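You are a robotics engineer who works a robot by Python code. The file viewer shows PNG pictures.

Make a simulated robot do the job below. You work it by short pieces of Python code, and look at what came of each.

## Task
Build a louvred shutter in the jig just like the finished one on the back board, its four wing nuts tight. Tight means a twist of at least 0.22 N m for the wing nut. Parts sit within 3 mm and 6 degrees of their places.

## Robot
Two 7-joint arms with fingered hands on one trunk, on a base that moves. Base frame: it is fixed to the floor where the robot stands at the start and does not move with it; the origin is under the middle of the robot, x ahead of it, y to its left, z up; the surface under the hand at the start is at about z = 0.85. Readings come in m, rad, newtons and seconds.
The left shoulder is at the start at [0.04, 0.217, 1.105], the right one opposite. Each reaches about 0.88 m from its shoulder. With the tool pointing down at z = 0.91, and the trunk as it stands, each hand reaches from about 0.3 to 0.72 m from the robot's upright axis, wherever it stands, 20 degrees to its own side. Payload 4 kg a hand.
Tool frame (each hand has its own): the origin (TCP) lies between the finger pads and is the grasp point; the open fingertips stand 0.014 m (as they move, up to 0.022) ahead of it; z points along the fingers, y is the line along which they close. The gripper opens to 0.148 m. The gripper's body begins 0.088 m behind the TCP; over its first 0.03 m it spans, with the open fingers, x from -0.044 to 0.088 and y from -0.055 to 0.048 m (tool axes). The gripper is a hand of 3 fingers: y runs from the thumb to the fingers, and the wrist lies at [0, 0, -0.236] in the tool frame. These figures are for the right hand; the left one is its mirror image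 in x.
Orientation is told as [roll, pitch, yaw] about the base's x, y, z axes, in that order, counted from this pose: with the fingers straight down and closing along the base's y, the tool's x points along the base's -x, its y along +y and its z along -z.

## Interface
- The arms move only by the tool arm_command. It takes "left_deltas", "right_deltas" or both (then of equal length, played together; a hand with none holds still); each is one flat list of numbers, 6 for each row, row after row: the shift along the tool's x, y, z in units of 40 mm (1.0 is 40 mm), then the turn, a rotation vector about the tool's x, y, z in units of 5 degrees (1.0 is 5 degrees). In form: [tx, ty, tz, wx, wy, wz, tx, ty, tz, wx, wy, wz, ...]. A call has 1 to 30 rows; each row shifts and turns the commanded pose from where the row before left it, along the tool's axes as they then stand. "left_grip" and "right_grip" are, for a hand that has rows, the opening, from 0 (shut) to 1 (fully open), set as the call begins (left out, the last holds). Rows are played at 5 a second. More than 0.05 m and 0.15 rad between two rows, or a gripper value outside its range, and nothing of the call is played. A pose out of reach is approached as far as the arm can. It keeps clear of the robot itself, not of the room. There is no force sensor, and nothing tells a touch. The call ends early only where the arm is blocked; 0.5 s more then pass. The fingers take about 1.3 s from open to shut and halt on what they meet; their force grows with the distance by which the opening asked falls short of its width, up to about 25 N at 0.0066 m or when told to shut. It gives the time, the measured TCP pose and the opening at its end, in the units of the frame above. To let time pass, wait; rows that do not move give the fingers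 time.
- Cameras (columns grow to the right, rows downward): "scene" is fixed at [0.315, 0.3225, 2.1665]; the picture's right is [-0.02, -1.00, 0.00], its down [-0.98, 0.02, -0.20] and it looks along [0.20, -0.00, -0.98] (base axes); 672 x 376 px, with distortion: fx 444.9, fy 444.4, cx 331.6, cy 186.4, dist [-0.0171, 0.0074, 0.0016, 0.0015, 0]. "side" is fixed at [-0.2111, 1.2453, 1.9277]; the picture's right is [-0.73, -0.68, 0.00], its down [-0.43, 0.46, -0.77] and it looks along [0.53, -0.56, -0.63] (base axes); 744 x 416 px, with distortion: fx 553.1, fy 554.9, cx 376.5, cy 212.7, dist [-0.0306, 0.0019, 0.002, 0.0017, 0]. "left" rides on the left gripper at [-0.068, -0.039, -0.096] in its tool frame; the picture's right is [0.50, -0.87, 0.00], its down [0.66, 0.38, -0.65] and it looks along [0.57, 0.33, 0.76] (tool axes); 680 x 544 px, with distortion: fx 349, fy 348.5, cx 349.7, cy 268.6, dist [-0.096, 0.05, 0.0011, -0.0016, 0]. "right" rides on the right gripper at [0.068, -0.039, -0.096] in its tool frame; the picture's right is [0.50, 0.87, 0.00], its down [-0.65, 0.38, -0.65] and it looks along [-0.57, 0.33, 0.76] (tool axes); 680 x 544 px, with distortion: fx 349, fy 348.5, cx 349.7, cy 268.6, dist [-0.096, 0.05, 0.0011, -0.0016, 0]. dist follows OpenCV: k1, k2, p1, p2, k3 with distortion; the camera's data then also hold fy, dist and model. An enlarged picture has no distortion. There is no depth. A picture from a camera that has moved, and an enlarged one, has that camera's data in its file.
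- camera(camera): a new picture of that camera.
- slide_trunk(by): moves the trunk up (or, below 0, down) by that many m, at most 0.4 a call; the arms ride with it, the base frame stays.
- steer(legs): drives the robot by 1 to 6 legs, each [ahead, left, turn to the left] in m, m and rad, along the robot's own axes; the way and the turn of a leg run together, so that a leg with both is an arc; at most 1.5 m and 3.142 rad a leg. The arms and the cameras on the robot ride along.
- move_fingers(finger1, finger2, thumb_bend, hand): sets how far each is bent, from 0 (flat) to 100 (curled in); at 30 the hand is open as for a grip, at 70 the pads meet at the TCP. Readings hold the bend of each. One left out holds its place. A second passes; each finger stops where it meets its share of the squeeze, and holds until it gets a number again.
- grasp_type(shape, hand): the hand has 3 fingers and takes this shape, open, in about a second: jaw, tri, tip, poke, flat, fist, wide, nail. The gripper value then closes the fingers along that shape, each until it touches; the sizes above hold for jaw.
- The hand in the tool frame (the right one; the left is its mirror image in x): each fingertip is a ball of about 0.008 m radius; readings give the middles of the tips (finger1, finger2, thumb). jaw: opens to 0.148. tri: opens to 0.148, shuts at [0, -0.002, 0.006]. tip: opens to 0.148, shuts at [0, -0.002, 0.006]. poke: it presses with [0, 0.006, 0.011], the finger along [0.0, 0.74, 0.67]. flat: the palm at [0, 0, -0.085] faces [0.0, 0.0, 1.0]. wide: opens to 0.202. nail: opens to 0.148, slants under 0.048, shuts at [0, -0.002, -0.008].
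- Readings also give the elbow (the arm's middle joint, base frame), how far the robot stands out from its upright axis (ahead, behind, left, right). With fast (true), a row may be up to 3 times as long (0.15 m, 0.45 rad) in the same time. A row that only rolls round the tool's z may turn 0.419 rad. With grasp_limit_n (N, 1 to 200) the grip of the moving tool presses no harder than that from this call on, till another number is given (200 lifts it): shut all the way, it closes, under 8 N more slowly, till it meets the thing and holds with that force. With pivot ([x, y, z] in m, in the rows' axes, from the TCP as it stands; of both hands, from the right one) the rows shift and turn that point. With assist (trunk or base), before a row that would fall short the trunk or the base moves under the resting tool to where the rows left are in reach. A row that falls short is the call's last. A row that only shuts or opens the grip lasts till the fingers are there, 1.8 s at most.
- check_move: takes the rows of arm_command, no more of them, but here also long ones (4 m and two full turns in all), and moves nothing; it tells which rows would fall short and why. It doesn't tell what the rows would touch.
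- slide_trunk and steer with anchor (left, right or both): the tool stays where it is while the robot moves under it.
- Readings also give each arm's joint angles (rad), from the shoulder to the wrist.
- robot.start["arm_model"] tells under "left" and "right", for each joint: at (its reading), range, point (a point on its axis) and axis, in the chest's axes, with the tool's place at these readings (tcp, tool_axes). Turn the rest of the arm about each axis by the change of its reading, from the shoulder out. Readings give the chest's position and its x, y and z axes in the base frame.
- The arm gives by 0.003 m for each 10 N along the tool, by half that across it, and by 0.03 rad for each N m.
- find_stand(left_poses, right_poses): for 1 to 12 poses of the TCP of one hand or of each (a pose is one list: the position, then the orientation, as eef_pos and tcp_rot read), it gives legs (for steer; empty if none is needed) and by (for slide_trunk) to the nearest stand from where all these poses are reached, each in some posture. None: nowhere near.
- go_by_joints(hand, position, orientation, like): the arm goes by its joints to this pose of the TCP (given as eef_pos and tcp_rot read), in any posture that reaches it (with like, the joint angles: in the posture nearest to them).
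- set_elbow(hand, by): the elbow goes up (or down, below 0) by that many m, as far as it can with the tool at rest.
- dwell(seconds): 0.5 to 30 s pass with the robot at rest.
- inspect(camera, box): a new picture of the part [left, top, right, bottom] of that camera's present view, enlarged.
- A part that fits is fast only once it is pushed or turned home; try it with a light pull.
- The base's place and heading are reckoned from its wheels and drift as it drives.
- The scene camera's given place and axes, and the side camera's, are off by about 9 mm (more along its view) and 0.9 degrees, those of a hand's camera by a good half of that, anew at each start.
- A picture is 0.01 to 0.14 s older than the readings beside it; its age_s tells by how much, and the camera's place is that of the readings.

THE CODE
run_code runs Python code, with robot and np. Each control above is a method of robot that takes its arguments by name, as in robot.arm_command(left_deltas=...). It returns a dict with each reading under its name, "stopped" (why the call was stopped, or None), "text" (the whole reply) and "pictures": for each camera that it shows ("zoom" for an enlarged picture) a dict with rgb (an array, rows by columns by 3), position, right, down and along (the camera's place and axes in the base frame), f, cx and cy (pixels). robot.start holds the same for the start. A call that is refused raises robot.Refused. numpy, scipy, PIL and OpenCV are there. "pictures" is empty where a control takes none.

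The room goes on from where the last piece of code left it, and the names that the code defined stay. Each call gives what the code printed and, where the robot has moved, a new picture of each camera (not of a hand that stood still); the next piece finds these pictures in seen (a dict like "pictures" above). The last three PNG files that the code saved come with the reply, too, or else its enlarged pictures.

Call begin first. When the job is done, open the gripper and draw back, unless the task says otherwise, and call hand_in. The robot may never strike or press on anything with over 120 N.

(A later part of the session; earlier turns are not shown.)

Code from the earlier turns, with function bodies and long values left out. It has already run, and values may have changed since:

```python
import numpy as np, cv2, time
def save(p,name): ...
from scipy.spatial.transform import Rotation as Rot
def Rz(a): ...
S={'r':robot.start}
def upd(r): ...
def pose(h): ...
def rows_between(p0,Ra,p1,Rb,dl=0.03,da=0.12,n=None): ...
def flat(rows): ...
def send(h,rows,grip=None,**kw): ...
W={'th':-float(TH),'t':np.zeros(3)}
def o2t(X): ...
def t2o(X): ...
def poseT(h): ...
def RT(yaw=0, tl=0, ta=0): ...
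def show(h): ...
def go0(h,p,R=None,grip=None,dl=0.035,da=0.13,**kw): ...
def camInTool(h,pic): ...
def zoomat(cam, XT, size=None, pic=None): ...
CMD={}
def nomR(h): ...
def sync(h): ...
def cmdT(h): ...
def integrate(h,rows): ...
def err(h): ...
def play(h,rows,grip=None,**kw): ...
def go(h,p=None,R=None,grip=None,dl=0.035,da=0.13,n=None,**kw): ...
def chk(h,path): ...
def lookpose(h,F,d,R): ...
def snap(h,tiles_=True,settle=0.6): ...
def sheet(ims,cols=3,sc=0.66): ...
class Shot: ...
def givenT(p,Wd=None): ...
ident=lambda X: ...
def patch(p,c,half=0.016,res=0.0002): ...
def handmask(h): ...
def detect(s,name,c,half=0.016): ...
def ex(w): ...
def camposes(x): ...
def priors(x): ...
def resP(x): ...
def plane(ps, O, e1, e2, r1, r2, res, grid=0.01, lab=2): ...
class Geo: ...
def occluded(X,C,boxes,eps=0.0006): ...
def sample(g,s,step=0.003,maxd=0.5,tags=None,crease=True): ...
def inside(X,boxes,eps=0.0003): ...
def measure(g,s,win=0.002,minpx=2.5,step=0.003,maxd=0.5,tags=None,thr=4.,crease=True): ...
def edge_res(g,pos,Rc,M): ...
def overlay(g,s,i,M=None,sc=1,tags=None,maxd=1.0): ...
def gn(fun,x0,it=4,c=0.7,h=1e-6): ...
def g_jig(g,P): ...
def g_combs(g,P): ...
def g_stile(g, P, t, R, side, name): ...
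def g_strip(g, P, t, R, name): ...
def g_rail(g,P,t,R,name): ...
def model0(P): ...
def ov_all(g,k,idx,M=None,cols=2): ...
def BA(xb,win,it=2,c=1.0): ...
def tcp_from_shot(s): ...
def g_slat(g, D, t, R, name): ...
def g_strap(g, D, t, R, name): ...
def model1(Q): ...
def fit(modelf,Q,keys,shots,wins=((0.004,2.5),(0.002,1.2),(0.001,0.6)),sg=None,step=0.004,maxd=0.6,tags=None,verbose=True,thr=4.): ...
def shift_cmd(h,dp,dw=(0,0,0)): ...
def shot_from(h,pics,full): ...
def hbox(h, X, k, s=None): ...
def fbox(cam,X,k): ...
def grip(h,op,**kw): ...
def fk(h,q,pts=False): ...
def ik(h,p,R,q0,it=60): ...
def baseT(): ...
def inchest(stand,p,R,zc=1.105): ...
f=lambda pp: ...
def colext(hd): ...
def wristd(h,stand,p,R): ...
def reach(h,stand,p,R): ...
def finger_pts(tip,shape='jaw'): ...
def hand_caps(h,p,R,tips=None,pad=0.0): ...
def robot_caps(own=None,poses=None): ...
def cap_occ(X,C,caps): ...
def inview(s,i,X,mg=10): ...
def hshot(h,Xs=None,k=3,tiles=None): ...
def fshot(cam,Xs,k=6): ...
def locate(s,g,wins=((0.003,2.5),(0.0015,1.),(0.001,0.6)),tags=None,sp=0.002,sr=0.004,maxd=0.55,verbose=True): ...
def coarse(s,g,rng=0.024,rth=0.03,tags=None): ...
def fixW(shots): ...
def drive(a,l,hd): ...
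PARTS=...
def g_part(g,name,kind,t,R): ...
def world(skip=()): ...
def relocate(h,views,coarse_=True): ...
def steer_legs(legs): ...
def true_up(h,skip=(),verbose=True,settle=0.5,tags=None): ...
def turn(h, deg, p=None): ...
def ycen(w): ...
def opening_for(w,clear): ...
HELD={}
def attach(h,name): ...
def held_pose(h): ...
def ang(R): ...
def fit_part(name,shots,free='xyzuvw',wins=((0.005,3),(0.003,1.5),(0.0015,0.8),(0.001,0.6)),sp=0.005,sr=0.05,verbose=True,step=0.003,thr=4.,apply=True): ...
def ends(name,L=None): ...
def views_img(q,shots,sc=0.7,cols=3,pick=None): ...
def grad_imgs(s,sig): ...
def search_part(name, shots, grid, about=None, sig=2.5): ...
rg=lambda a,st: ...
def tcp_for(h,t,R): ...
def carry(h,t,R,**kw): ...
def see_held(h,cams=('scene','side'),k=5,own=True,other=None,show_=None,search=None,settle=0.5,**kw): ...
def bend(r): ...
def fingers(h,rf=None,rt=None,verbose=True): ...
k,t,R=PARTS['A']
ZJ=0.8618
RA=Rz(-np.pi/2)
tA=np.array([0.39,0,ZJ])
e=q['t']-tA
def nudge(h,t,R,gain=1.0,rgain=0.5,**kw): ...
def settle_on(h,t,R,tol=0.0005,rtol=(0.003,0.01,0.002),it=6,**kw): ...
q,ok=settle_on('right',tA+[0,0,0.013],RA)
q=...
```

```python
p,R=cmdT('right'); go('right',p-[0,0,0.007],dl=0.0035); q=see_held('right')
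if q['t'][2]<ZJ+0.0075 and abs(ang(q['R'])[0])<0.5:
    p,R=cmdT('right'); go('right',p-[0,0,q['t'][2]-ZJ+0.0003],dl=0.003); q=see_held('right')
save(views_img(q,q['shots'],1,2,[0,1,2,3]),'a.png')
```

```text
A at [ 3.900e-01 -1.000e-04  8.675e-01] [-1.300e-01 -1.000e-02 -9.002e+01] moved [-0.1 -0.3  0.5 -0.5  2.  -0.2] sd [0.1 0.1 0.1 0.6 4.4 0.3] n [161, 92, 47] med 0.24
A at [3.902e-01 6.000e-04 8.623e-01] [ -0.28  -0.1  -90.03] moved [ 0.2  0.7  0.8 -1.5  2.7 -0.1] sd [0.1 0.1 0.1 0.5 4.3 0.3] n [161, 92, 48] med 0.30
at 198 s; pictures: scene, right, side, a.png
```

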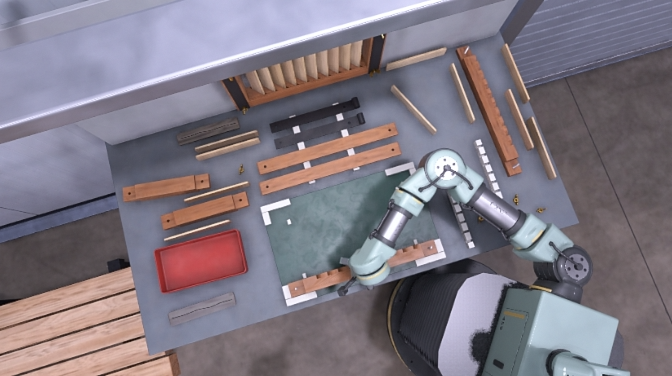

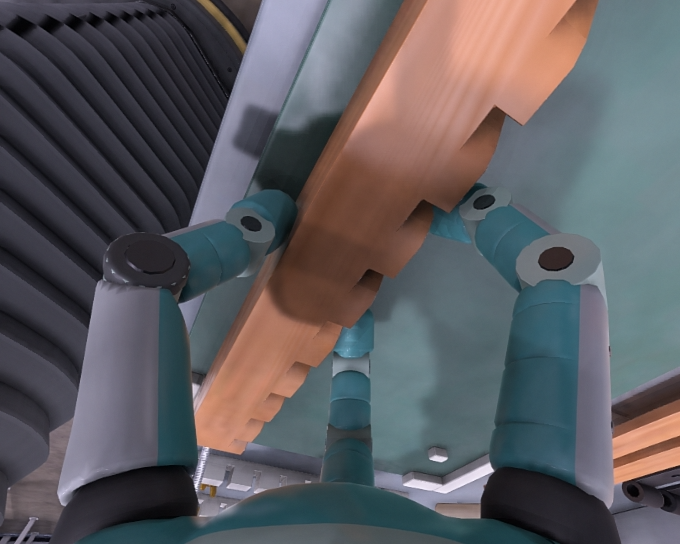

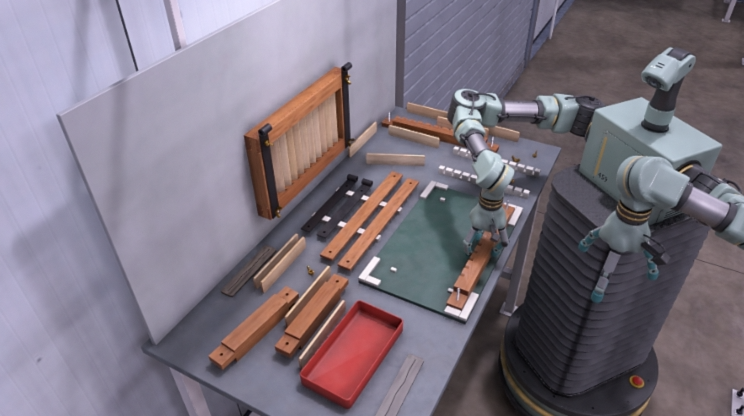

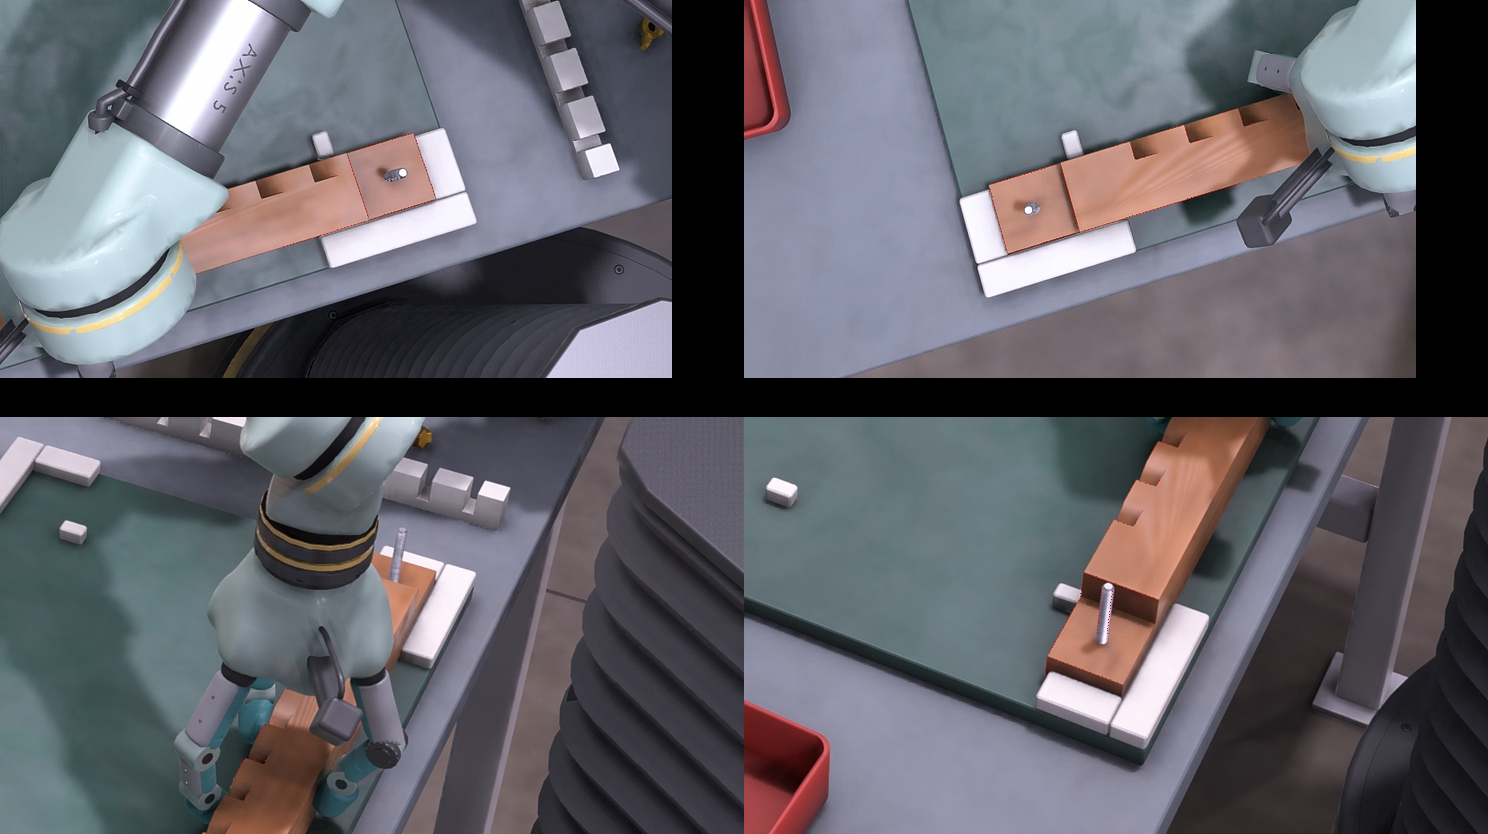

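```python
p,R=cmdT('right'); go('right',p-[0,0,0.0008]); grip('right',0.10); del HELD['right']
go('right',p+[0,0,0.03],dl=0.01); go('right',[0.45,-0.05,1.02])
k,t,R=PARTS['B']; Rg=R@RT(0); pg=t+[0,0,0.0216+0.006]-Rg[:,1]*ycen(0.04); print(pg)
grip('right',0.07); turn('right',-270,[0.68,-0.45,1.02])
shots=[fshot(c,ends('A')+[PARTS['A'][1]],5) for c in('scene','side')]; q=fit_part('A',shots,sr=0.01)
go('right',pg+[0,0,0.1],Rg); go('right',pg+[0,0,0.05],Rg); s=true_up('right'); go('right',pg+[0,0,0.025],Rg,dl=0.012); s=true_up('right'); show('right')
save(sheet([s.full['rgb'],fshot('side',[pg],5).pics[0]['rgb']],2,1),'a.png')
```

```text
!! off by [ 3.6  3.1 -1.9] [-0.   0.1 -0. ]
[]
[ 0.74285158 -0.51006104  0.8776    ]
!! off by [ 3.3  3.3 -1.9] [-0. -0. -0.]
[]
A at [3.901e-01 6.000e-04 8.621e-01] [-4.400e-01 -3.000e-02 -9.003e+01] moved [-0.1  0.  -0.2  1.2  2.7 -0. ] sd [0.1 0.1 0.1 0.6 3.5 0.3] n [265, 168] med 0.24
true-cmd [-0.2 -1.   0.4 -0.2 -2.1 -4.7] n 671 med 0.26 inl 0.85 sd [0.1 0.1 0.1 0.5 0.5 0.3]
true-cmd [-0.7  0.9  0.3 -1.5 -0.6  4.3] n 542 med 0.35 inl 0.79 sd [0.1 0.1 0.1 0.5 0.4 0.3]
right [ 0.7433 -0.5085  0.9016] [-0.06 -0.11  1.55] q [1.641, 1.735, -1.515, 1.642, -2.286, 2.087, 1.651] op 0.0697
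at 219 s; pictures: scene, right, side, a.png
```

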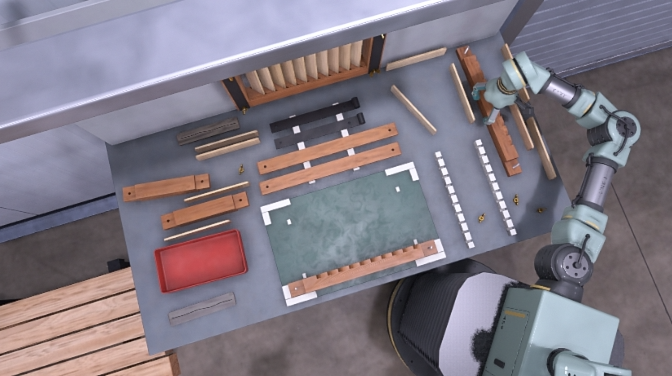

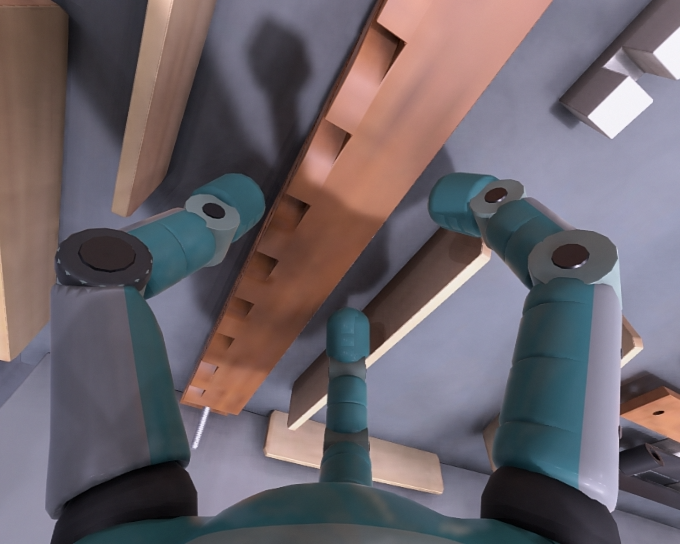

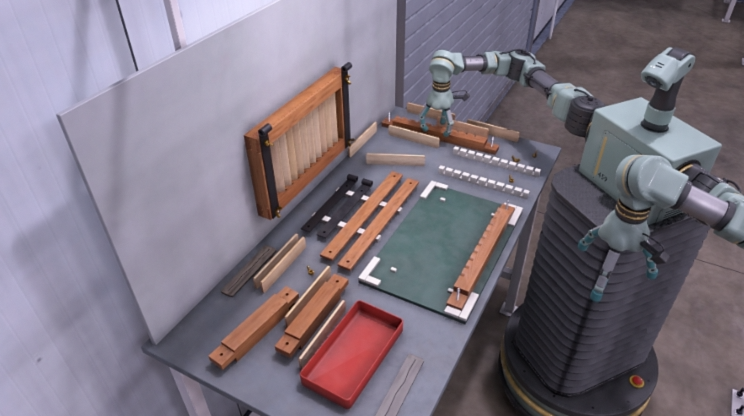

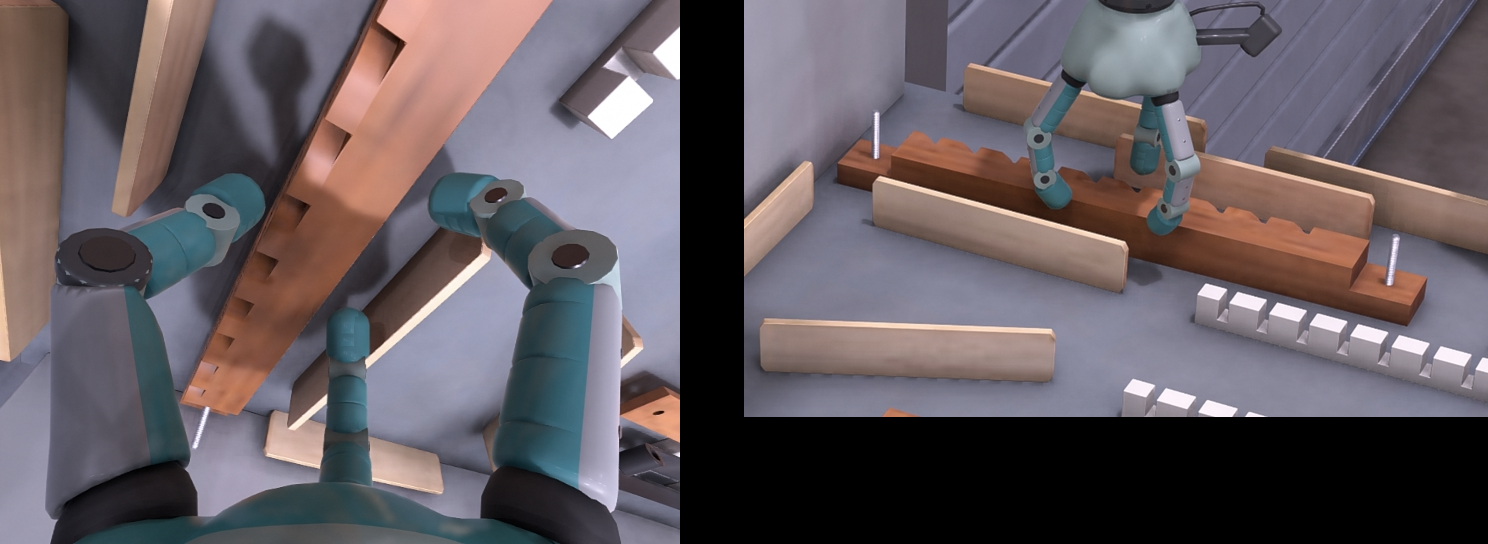

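```python
def true_up(h,skip=(),verbose=True,settle=0.5,tags=None,rg=0.4):
    if settle: upd(robot.dwell(seconds=settle))
    g=world(skip); s=hshot(h); locate(s,g,sp=0.0012,sr=0.002,verbose=False,tags=tags)
    p,R=tcp_from_shot(s); pc,Rc=cmdT(h); e=np.r_[p-pc,Rot.from_matrix(R@Rc.T).as_rotvec()]
    if verbose: print('true-cmd',np.round(e*1000,1),'n %d med %.2f inl %.2f'%getattr(s,'q',(0,9,0)))
    Rb=Rz(-W['th']); CMD[h]=(t2o(p),Rb@ex(rg*e[3:])@Rc); return s
pg=t+[0,0,0.0216+0.006]-Rg[:,1]*(-0.008)
go('right',pg,Rg,dl=0.008); upd(robot.dwell(seconds=0.5))
fingers('right',0.036,0.037); fingers('right',None,0.026); upd(robot.dwell(seconds=0.5))
q=fit_part('B',[fshot(c,ends('B'),5) for c in('scene','side')],'xyw'); attach('right','B')
k,t,R=PARTS['B']; p,Rr=cmdT('right'); go('right',p+[0,0,0.015],dl=0.005); q=see_held('right'); print(S['r']['right_fingertips'])
save(views_img(q,q['shots'],1,2,[0,1,2,3]),'a.png')
```

```text
tips [[32.6, 18.8, 6.0], [-32.7, 19.2, 5.9], [-0.6, -37.4, 6.2]] [54.0, 54.0, 54.0]
tips [[33.9, 22.2, 5.8], [-32.1, 21.5, 6.4], [0.1, -28.1, 6.1]] [53.0, 53.0, 60.0]
B at [ 0.7428 -0.5137  0.85  ] [0.   0.   1.48] moved [-0.3  5.7  0.   0.   0.   1.8] sd [0.1 0.  0.3] n [322, 343] med 0.14
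B at [ 0.7427 -0.5151  0.8644] [-0.52 -0.16  1.21] moved [-0.1 -1.4 -0.6 -8.9 -2.9 -4.6] sd [0.1 0.1 0.  2.  0.3 0.2] n [322, 365, 134] med 0.13
[[0.0334, 0.0206, 0.0062], [-0.0321, 0.0215, 0.0064], [-0.0007, -0.0293, 0.0062]]
at 225 s; pictures: scene, right, side, a.png
```

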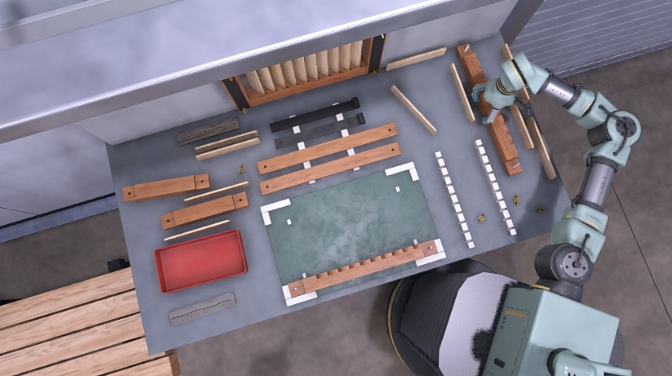

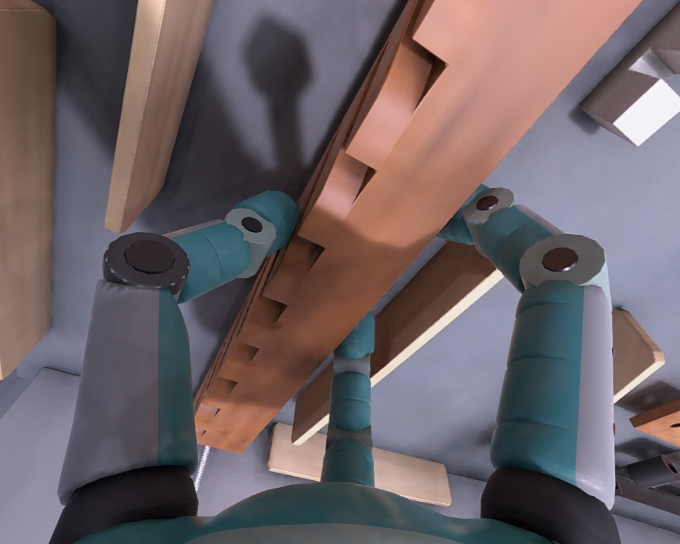

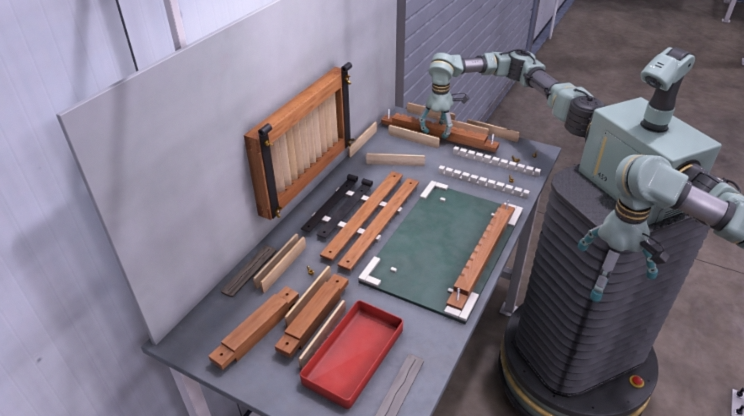

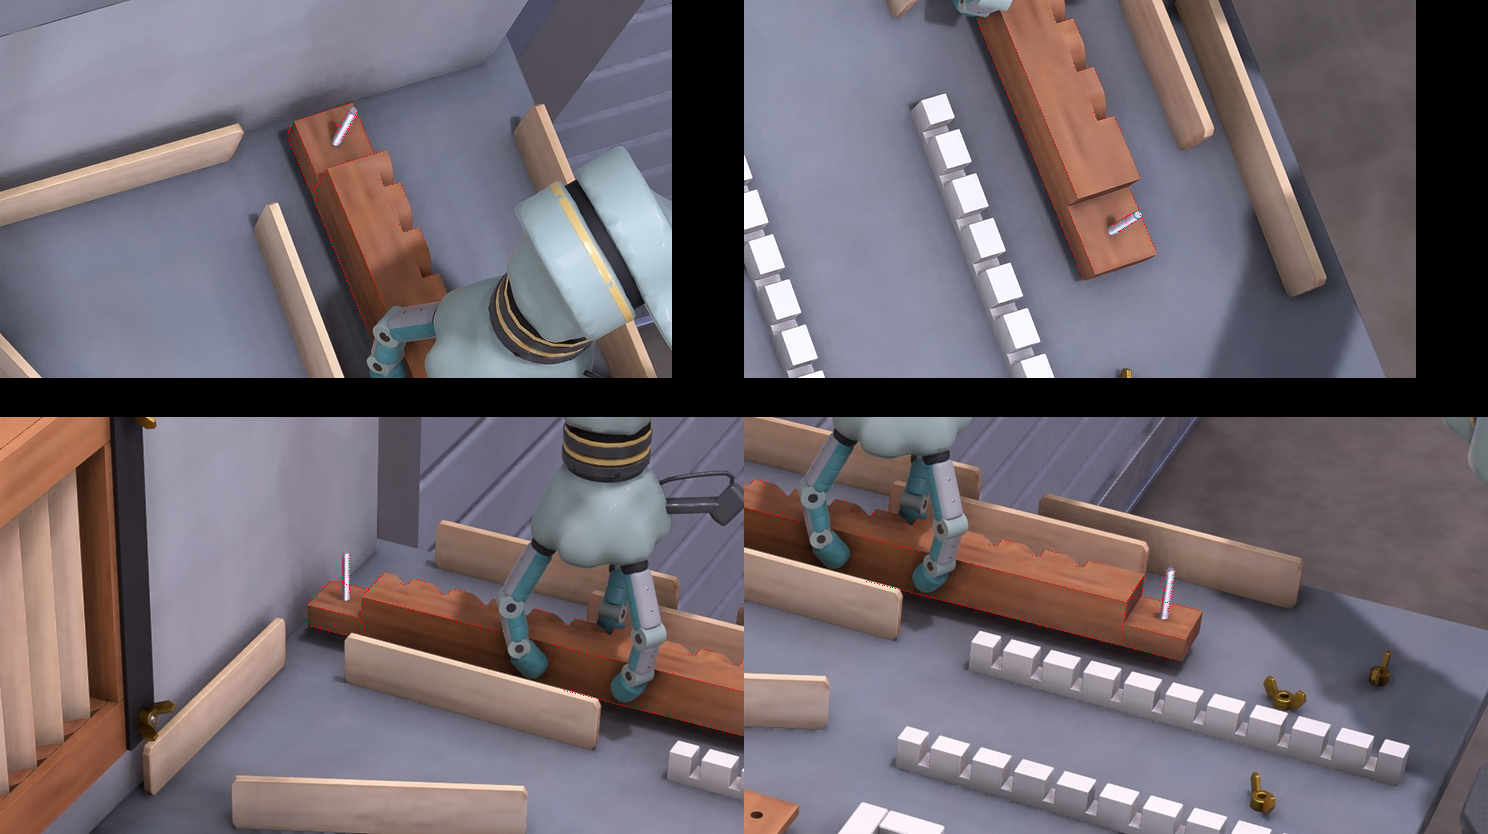

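```python
k,t,R=PARTS['B']; carry('right',[t[0]-0.01,t[1],0.92],R,dl=0.012); carry('right',[t[0]-0.03,t[1],0.97],np.eye(3),dl=0.02)
go('right',[0.6,-0.25,1.0],dl=0.025); turn('right',270)
tB=np.array([0.6103,0.0005,ZJ])
print(chk('right',[tcp_for('right',tB+[0,0,0.1],RA),tcp_for('right',tB,RA)]))
carry('right',tB+[0,0,0.1],RA,dl=0.025); carry('right',tB+[0,0,0.03],RA,dl=0.02); q=see_held('right'); show('right')
carry('right',tB+[0,0,0.014],RA,dl=0.008); q=see_held('right')
def settle_on(h,t,R,tol=0.0005,rtol=(0.003,0.01,0.002),it=8,ztol=0.0013,q=None,**kw):
    for i in range(it+1):
        k,t0,R0_=PARTS[HELD[h][0]]; w=Rot.from_matrix(R@R0_.T).as_rotvec(); e=np.array(t)-t0
        if q is not None and np.abs(e[:2]).max()<tol and abs(e[2])<ztol and (np.abs(w)<rtol).all(): return q,True
        if i==it: break
        nudge(h,t,R,0.7,0.4,dl=0.006); q=see_held(h,**kw)
    return q,False
q,ok=settle_on('right',tB+[0,0,0.013],RA,q=q); print(ok)
save(views_img(q,q['shots'],1,2,[0,1,2,3]),'a.png')
```

```text
every row is in reach
right fingertips at the last pose, as now bent (base frame): [[0.549, 0.359, 0.883], [0.568, 0.296, 0.883], [0.511, 0.313, 0.882]]
B at [0.6122 0.002  0.8914] [ -0.17  -0.45 -90.1 ] moved [ 1.9  1.5 -0.4 -7.8  3.  -1.8] sd [0.1 0.1 0.1 0.4 2.4 0.3] n [85, 348, 126] med 0.15
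right [0.6168 0.0015 0.9185] [  0.63   0.   -90.23] q [1.789, 0.522, -1.812, 1.213, -1.937, 1.831, -2.142] op 0.0447
B at [ 0.61   -0.      0.8755] [  0.11   0.22 -89.78] moved [-0.3 -0.5 -0.3  3.8 -2.   3.9] sd [0.1 0.1 0.1 0.4 2.4 0.3] n [86, 354, 126] med 0.19
B at [6.104e-01 3.000e-04 8.750e-01] [  0.11   0.21 -89.77] moved [ 0.2  0.  -0.   1.4 -0.8  1.6] sd [0.1 0.1 0.1 0.4 2.4 0.3] n [86, 352, 126] med 0.19
B at [6.104e-01 4.000e-04 8.751e-01] [  0.11   0.21 -89.77] moved [ 0.  -0.1  0.2  1.5 -0.7  1.7] sd [0.1 0.1 0.1 0.4 2.4 0.3] n [85, 353, 126] med 0.19
B at [6.107e-01 3.000e-04 8.746e-01] [-4.000e-02 -3.500e-01 -9.028e+01] moved [ 0.4 -0.2 -0.3 -8.4  1.9 -7.3] sd [0.1 0.1 0.1 0.4 2.4 0.3] n [85, 356, 126] med 0.18
B at [6.099e-01 5.000e-04 8.743e-01] [ 1.200e-01  5.000e-02 -8.977e+01] moved [-0.6  0.1 -0.5  4.6 -2.6  6.9] sd [0.1 0.1 0.1 0.4 2.4 0.3] n [86, 352, 126] med 0.17
B at [6.103e-01 8.000e-04 8.748e-01] [ 9.000e-02  4.000e-02 -8.978e+01] moved [ 0.1  0.3  0.2  0.2 -0.3  1.5] sd [0.1 0.1 0.1 0.4 2.4 0.3] n [86, 353, 126] med 0.19
B at [6.104e-01 3.000e-04 8.755e-01] [ 7.000e-02 -3.000e-02 -9.029e+01] moved [ 0.1 -0.3  0.7 -1.  -0.2 -7.3] sd [0.1 0.1 0.1 0.4 2.4 0.3] n [85, 358, 126] med 0.18
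B at [6.108e-01 7.000e-04 8.751e-01] [ 1.100e-01 -4.000e-02 -9.028e+01] moved [ 0.5  0.2  0.  -0.4 -1.3 -1.9] sd [0.1 0.1 0.1 0.4 2.4 0.3] n [86, 356, 126] med 0.19
B at [6.096e-01 6.000e-04 8.746e-01] [-3.300e-01  4.000e-02 -8.976e+01] moved [-0.9  0.  -0.2  1.1  6.9  7.1] sd [0.1 0.1 0.1 0.4 2.4 0.3] n [86, 357, 126] med 0.16
False
at 253 s; pictures: scene, right, side, a.png
```

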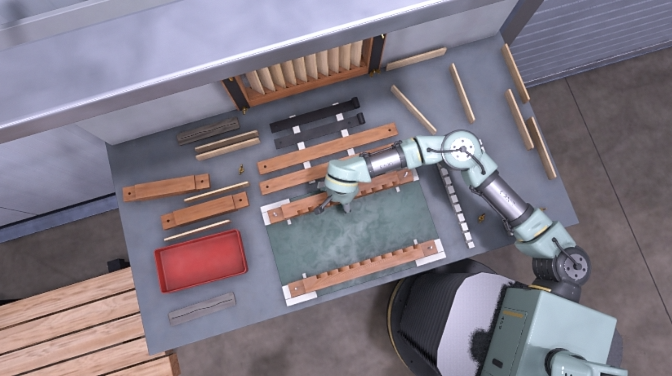

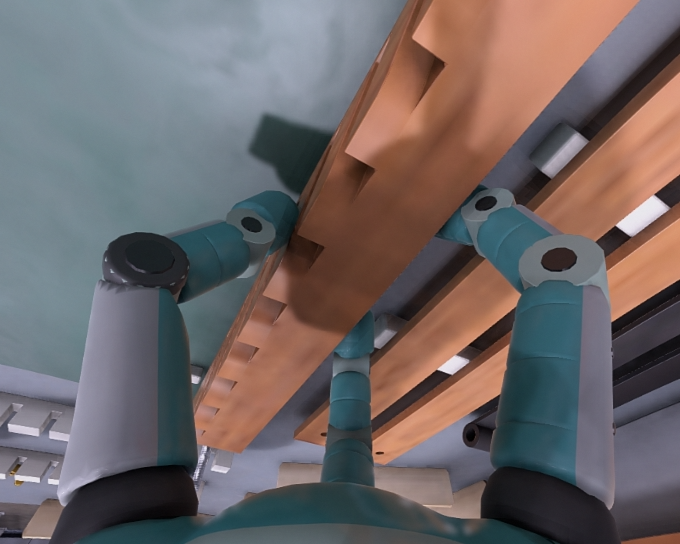

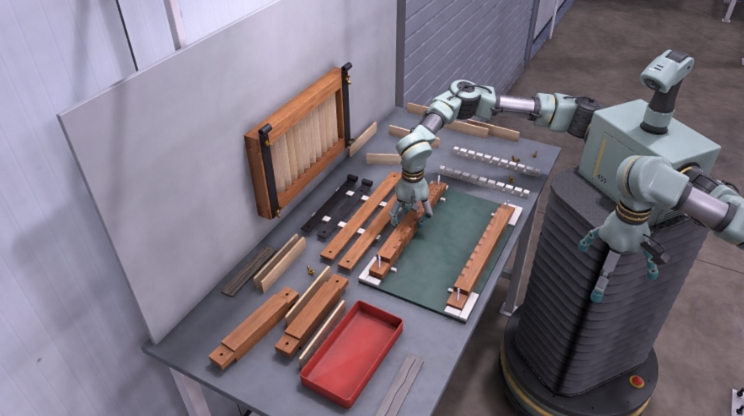

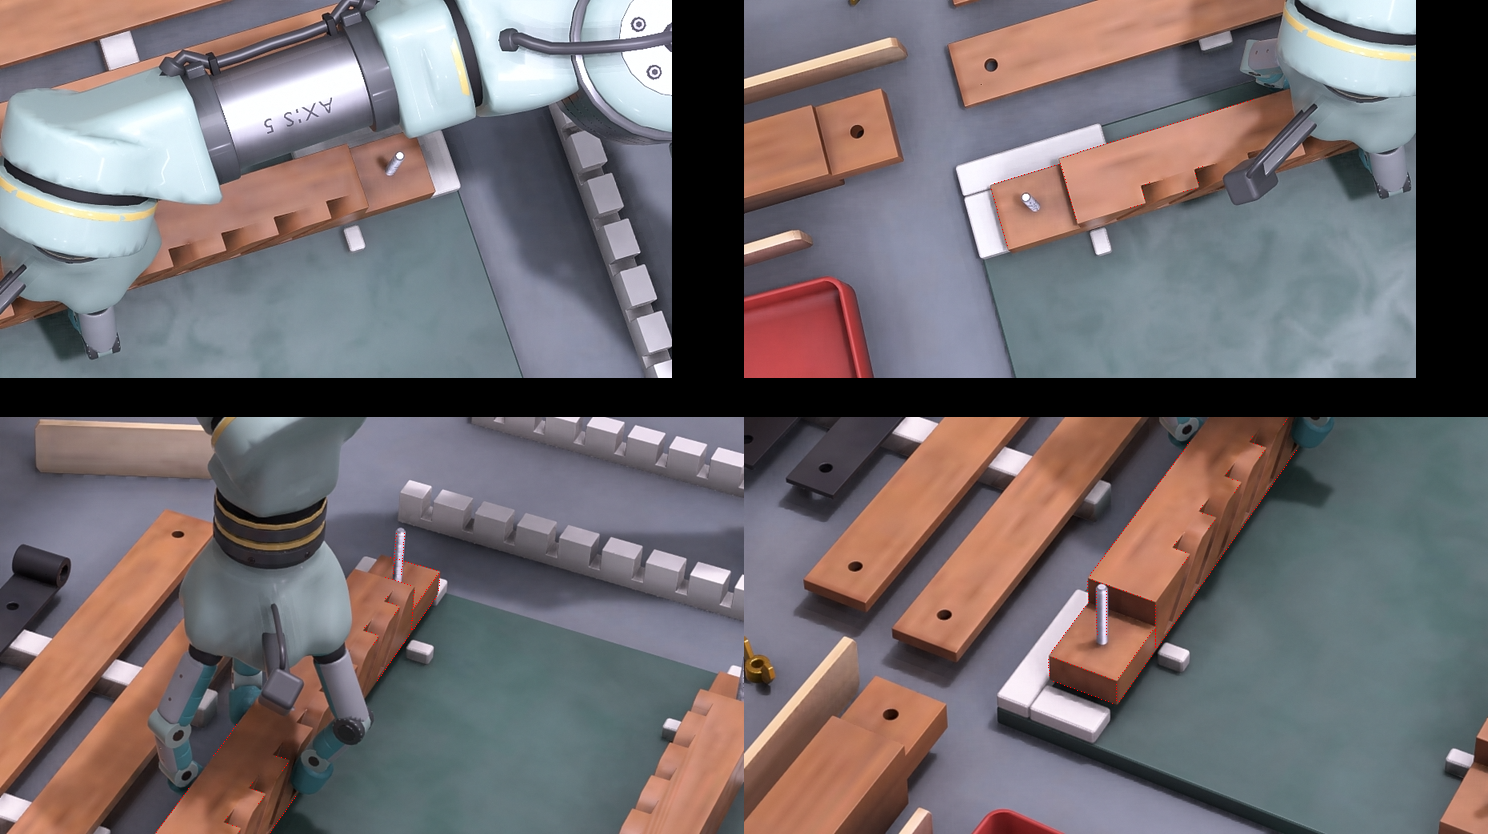

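```python
def settle_on(h,t,R,tol=0.0005,rtol=(0.003,0.01,0.002),it=10,ztol=0.0013,q=None,eb=-0.008,**kw):
    for i in range(it+1):
        k,t0,R0_=PARTS[HELD[h][0]]; w=Rot.from_matrix(R@R0_.T).as_rotvec(); e=np.array(t)-t0
        if q is not None and np.abs(e[:2]).max()<tol and abs(e[2])<ztol and (np.abs(w)<rtol).all(): return q,True
        if i==it: break
        if q is not None and i>0 and abs(w[2])>rtol[2]: upd(robot.set_elbow(hand=h,by=eb))
        nudge(h,t,R,0.7,0.4,dl=0.006); q=see_held(h,**kw)
    return q,False
q,ok=settle_on('right',tB+[0,0,0.0135],RA,q=q); print(ok); show('right')
if ok:
    p,R=cmdT('right'); go('right',p-[0,0,0.008],dl=0.004); q=see_held('right')
save(views_img(q,q['shots'],1,2,[0,1,2,3]),'a.png')
```

```text
B at [6.108e-01 8.000e-04 8.746e-01] [ 6.000e-02 -2.100e-01 -8.977e+01] moved [ 0.7  0.3 -0.5 -4.  -4.6  1.5] sd [0.1 0.1 0.1 0.4 2.4 0.3] n [86, 357, 126] med 0.19
B at [6.097e-01 5.000e-04 8.752e-01] [ 3.000e-02 -2.000e-01 -8.976e+01] moved [-0.7 -0.1  0.1 -1.3  0.2  1.8] sd [0.1 0.1 0.1 0.4 2.4 0.3] n [86, 353, 126] med 0.18
B at [6.103e-01 6.000e-04 8.751e-01] [  0.22   0.22 -90.28] moved [ 0.2  0.1 -0.2  5.9 -3.6 -7.3] sd [0.1 0.1 0.1 0.4 2.4 0.3] n [86, 357, 126] med 0.18
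B at [0.6104 0.0009 0.8757] [ -0.12   0.24 -90.27] moved [ 0.1  0.4  0.4  2.   4.4 -1.7] sd [0.1 0.1 0.1 0.4 2.4 0.3] n [86, 355, 126] med 0.18
B at [6.107e-01 3.000e-04 8.754e-01] [ -0.2    0.19 -89.8 ] moved [ 0.4 -0.3  0.   0.8  2.2  6.2] sd [0.1 0.1 0.1 0.4 2.4 0.3] n [86, 352, 126] med 0.17
B at [6.107e-01 5.000e-04 8.758e-01] [ 2.500e-01 -4.000e-02 -8.982e+01] moved [ 0.3  0.   0.5 -2.6 -6.4  1.1] sd [0.1 0.1 0.1 0.4 2.4 0.3] n [86, 353, 126] med 0.17
B at [ 6.106e-01 -6.000e-04  8.751e-01] [ -0.13  -0.13 -90.17] moved [ 0.2 -1.1 -0.3 -1.9  4.9 -4.9] sd [0.1 0.1 0.1 0.4 2.4 0.3] n [85, 354, 126] med 0.17
B at [6.102e-01 2.000e-04 8.752e-01] [ -0.11  -0.12 -90.18] moved [-0.2  0.  -0.1 -0.7  0.5 -1.3] sd [0.1 0.1 0.1 0.4 2.4 0.3] n [85, 356, 126] med 0.16
B at [6.098e-01 8.000e-04 8.747e-01] [ -0.12  -0.13 -90.19] moved [-0.4  0.4 -0.5 -1.   0.9 -1.4] sd [0.1 0.1 0.1 0.4 2.4 0.3] n [85, 354, 126] med 0.16
B at [6.10e-01 8.00e-04 8.75e-01] [ -0.18  -0.15 -90.19] moved [-0.2  0.2 -0.1 -1.3  1.9 -1.3] sd [0.1 0.1 0.1 0.4 2.4 0.3] n [86, 359, 126] med 0.20
False
right [ 6.152e-01 -2.000e-04  9.011e-01] [  0.57   0.29 -90.18] q [1.587, 0.538, -1.41, 1.236, -2.367, 2.14, -2.272] op 0.0447
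at 270 s; pictures: scene, side, a.png
```

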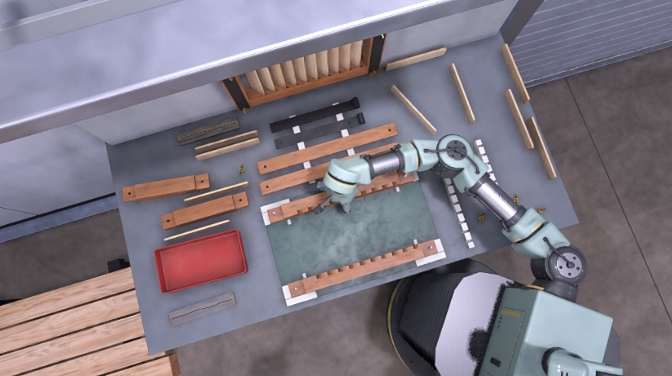

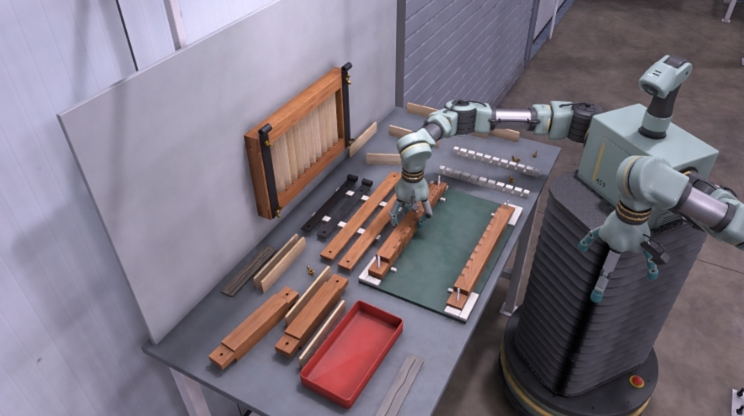

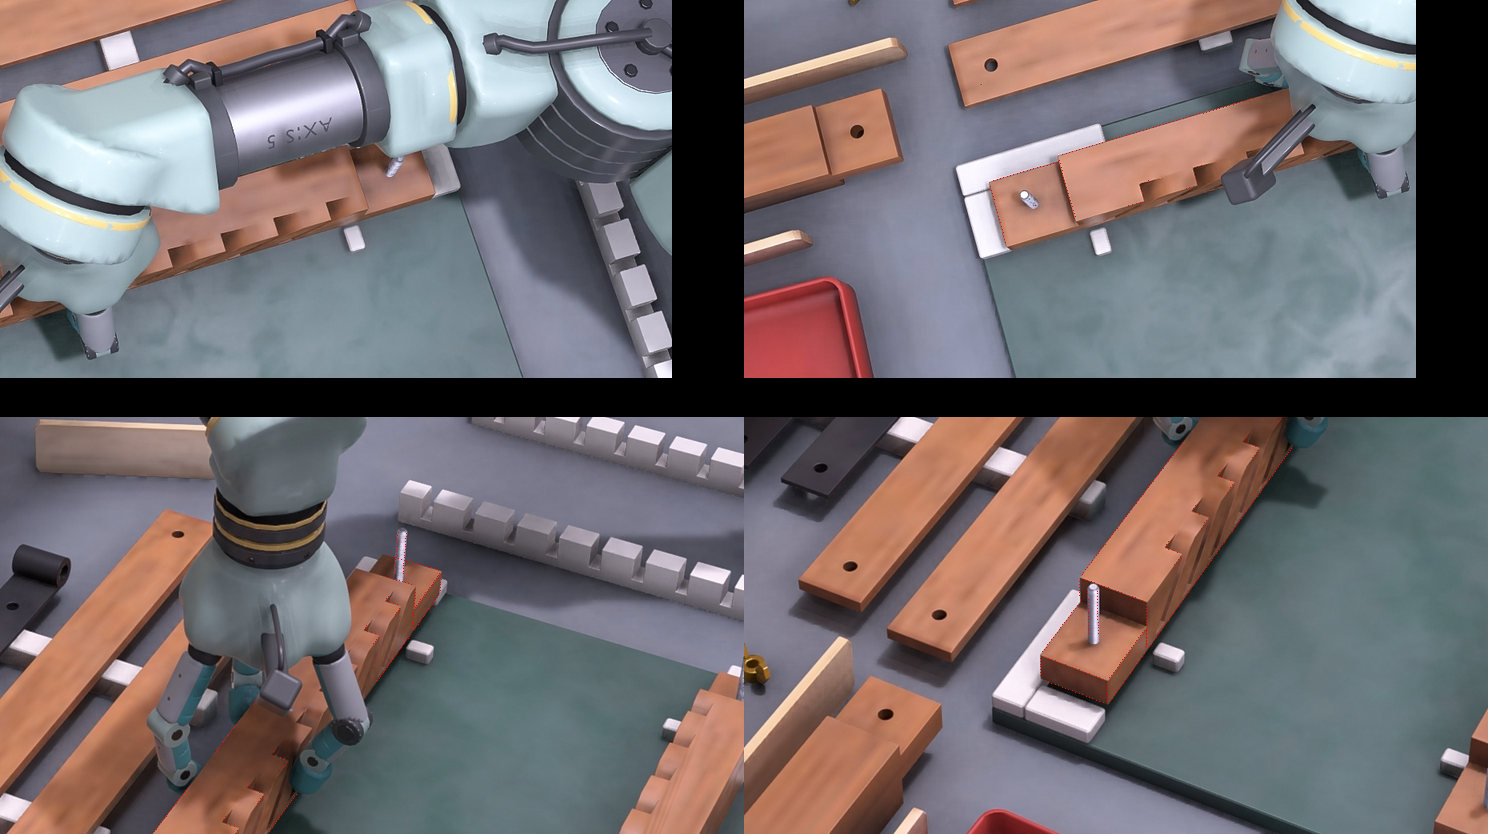

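```python
p,R=cmdT('right'); go('right',p+[0,0,0.003]); c=0
for d in(-12,4,2,2,2,2,2,2,-2,-2,-2,-2,-2,-2,8,-8,4):
    p,R=cmdT('right'); go('right',p,Rz(d*1e-3)@R); c+=d
    q=see_held('right',verbose=False,own=False); w=Rot.from_matrix(q['R']@RA.T).as_rotvec()*1000
    print('cmd',c,'true yaw %.1f'%w[2],'diff %.1f'%(w[2]-c),np.round((q['t']-tB)*1000,1),np.round(w[:2],1),S['r']['right_joint angles'][4:])
```

```text
cmd -12 true yaw -9.9 diff 2.1 [-0.5  0.5 16.9] [ 1.7 -2.7] [-2.367, 2.143, -2.265]
cmd -8 true yaw -9.7 diff -1.7 [-0.4  0.6 16.5] [ 1.3 -2.4] [-2.367, 2.142, -2.265]
cmd -6 true yaw -9.8 diff -3.8 [-0.4  0.6 16.5] [ 1.4 -2.4] [-2.367, 2.142, -2.265]
cmd -4 true yaw -0.8 diff 3.2 [-0.3 -0.  17.2] [ 0.1 -2. ] [-2.363, 2.143, -2.274]
cmd -2 true yaw -1.0 diff 1.0 [-0.4 -0.  17.1] [ 0.2 -1.1] [-2.363, 2.143, -2.274]
cmd 0 true yaw -0.9 diff -0.9 [-0.4 -0.  17.1] [ 0.2 -1.1] [-2.363, 2.143, -2.274]
cmd 2 true yaw -1.1 diff -3.1 [-1.   0.6 16.6] [-0.1 -1.2] [-2.363, 2.142, -2.272]
cmd 4 true yaw 7.7 diff 3.7 [-0.7  0.9 16.3] [-1.4 -0.7] [-2.361, 2.14, -2.283]
cmd 2 true yaw 7.8 diff 5.8 [-0.6  0.4 16.9] [-1.4 -0.8] [-2.361, 2.142, -2.283]
cmd 0 true yaw -1.2 diff -1.2 [-0.1  0.6 16.4] [-3.1 -0.4] [-2.363, 2.143, -2.278]
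cmd -2 true yaw -1.2 diff 0.8 [-0.1  0.7 16.5] [-3.1 -1.8] [-2.363, 2.143, -2.278]
cmd -4 true yaw -1.2 diff 2.8 [-0.1  0.7 16.5] [-3.1 -1.6] [-2.363, 2.143, -2.278]
cmd -6 true yaw -1.2 diff 4.8 [-0.1  0.7 16.5] [-3.  -1.4] [-2.363, 2.143, -2.278]
cmd -8 true yaw -1.2 diff 6.8 [-0.1  0.7 16.5] [-3.  -1.4] [-2.363, 2.143, -2.278]
cmd 0 true yaw -1.0 diff -1.0 [-0.1  0.7 16.5] [-2.9 -0.4] [-2.363, 2.143, -2.278]
cmd -8 true yaw -1.2 diff 6.8 [-0.1  0.7 16.5] [-3.1 -2.2] [-2.363, 2.143, -2.278]
cmd -4 true yaw -1.0 diff 3.0 [-0.1  0.7 16.5] [-2.9 -0.5] [-2.363, 2.143, -2.278]
at 285 s; pictures: scene, right, side, 1086_zoom.png, 1087_zoom.png, 1088_zoom.png
```

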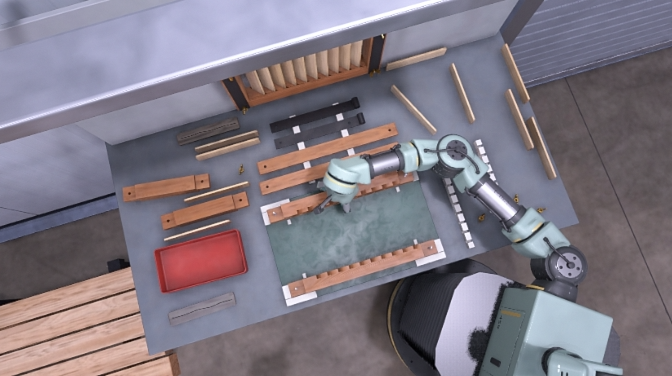

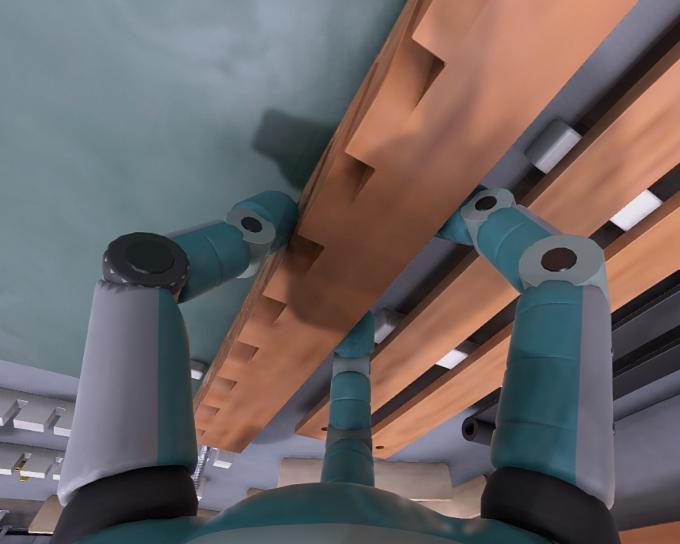

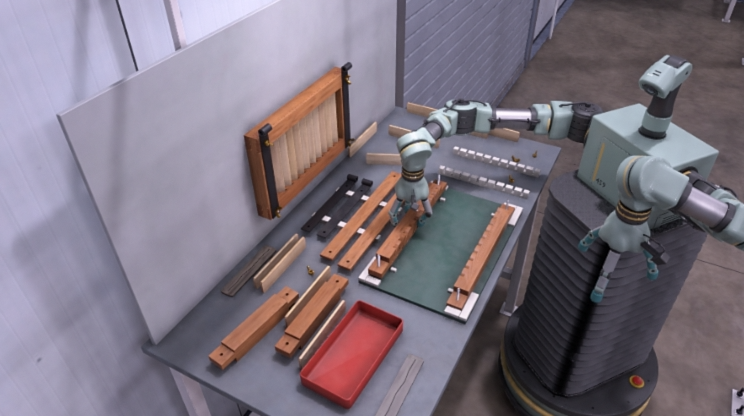

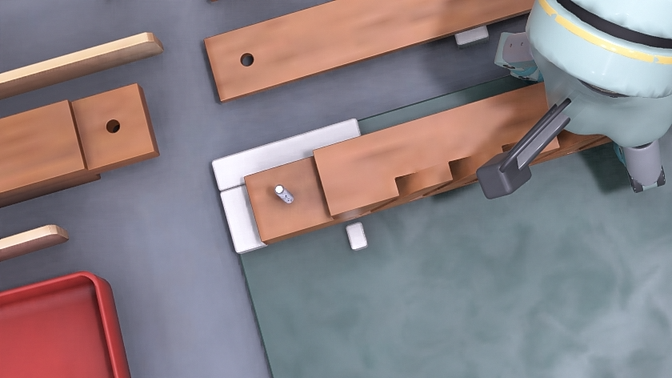

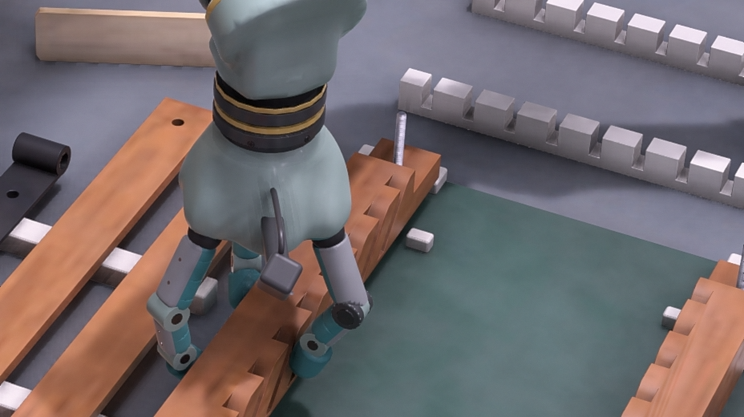

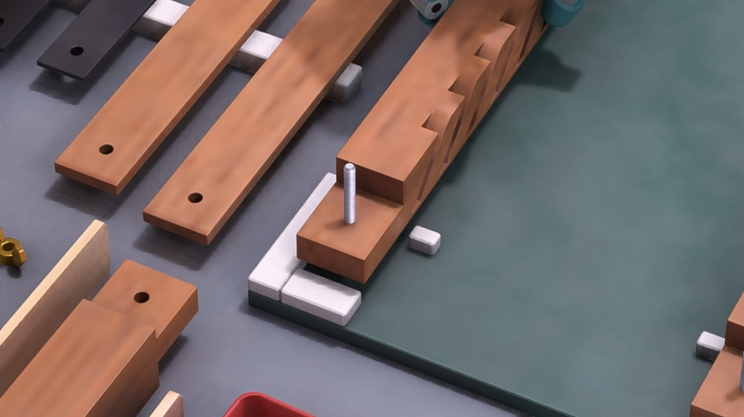

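```python
p,R=cmdT('right'); go('right',p+[0,-0.0008,-0.004]); q=see_held('right')
w=Rot.from_matrix(q['R']@RA.T).as_rotvec(); e=q['t']-[0.61,0,ZJ]; print(e,w)
if abs(e[0])+abs(w[2])*0.2<0.001 and abs(e[1])<0.0009:
    p,R=cmdT('right'); go('right',p-[0,0,0.007],dl=0.0035); q=see_held('right')
    if q['t'][2]<ZJ+0.0075:
        p,R=cmdT('right'); go('right',p-[0,0,q['t'][2]-ZJ+0.0007],dl=0.003); q=see_held('right')
save(views_img(q,q['shots'],1,2,[0,1,2,3]),'a.png')
```

```text
B at [6.093e-01 7.000e-04 8.747e-01] [-5.000e-02 -1.900e-01 -9.005e+01] moved [-0.8  0.3  0.5 -0.4  1.4  0.2] sd [0.1 0.1 0.1 0.4 2.4 0.3] n [86, 354, 126] med 0.17
[-0.00068178  0.00074994  0.01294446] [-0.00327695  0.00089203 -0.0008351 ]
B at [6.099e-01 3.000e-04 8.679e-01] [ 4.00e-02 -1.30e-01 -9.01e+01] moved [ 0.6 -0.4  0.2  1.  -1.5 -0.9] sd [0.1 0.1 0.1 0.5 2.5 0.3] n [86, 338, 125] med 0.21
B at [6.096e-01 5.000e-04 8.621e-01] [-6.000e-02 -8.000e-02 -9.004e+01] moved [-0.3  0.2  1.   0.9  1.7  1.1] sd [0.1 0.1 0.1 0.5 2.8 0.3] n [86, 307, 125] med 0.20
at 289 s; pictures: scene, right, side, a.png
```

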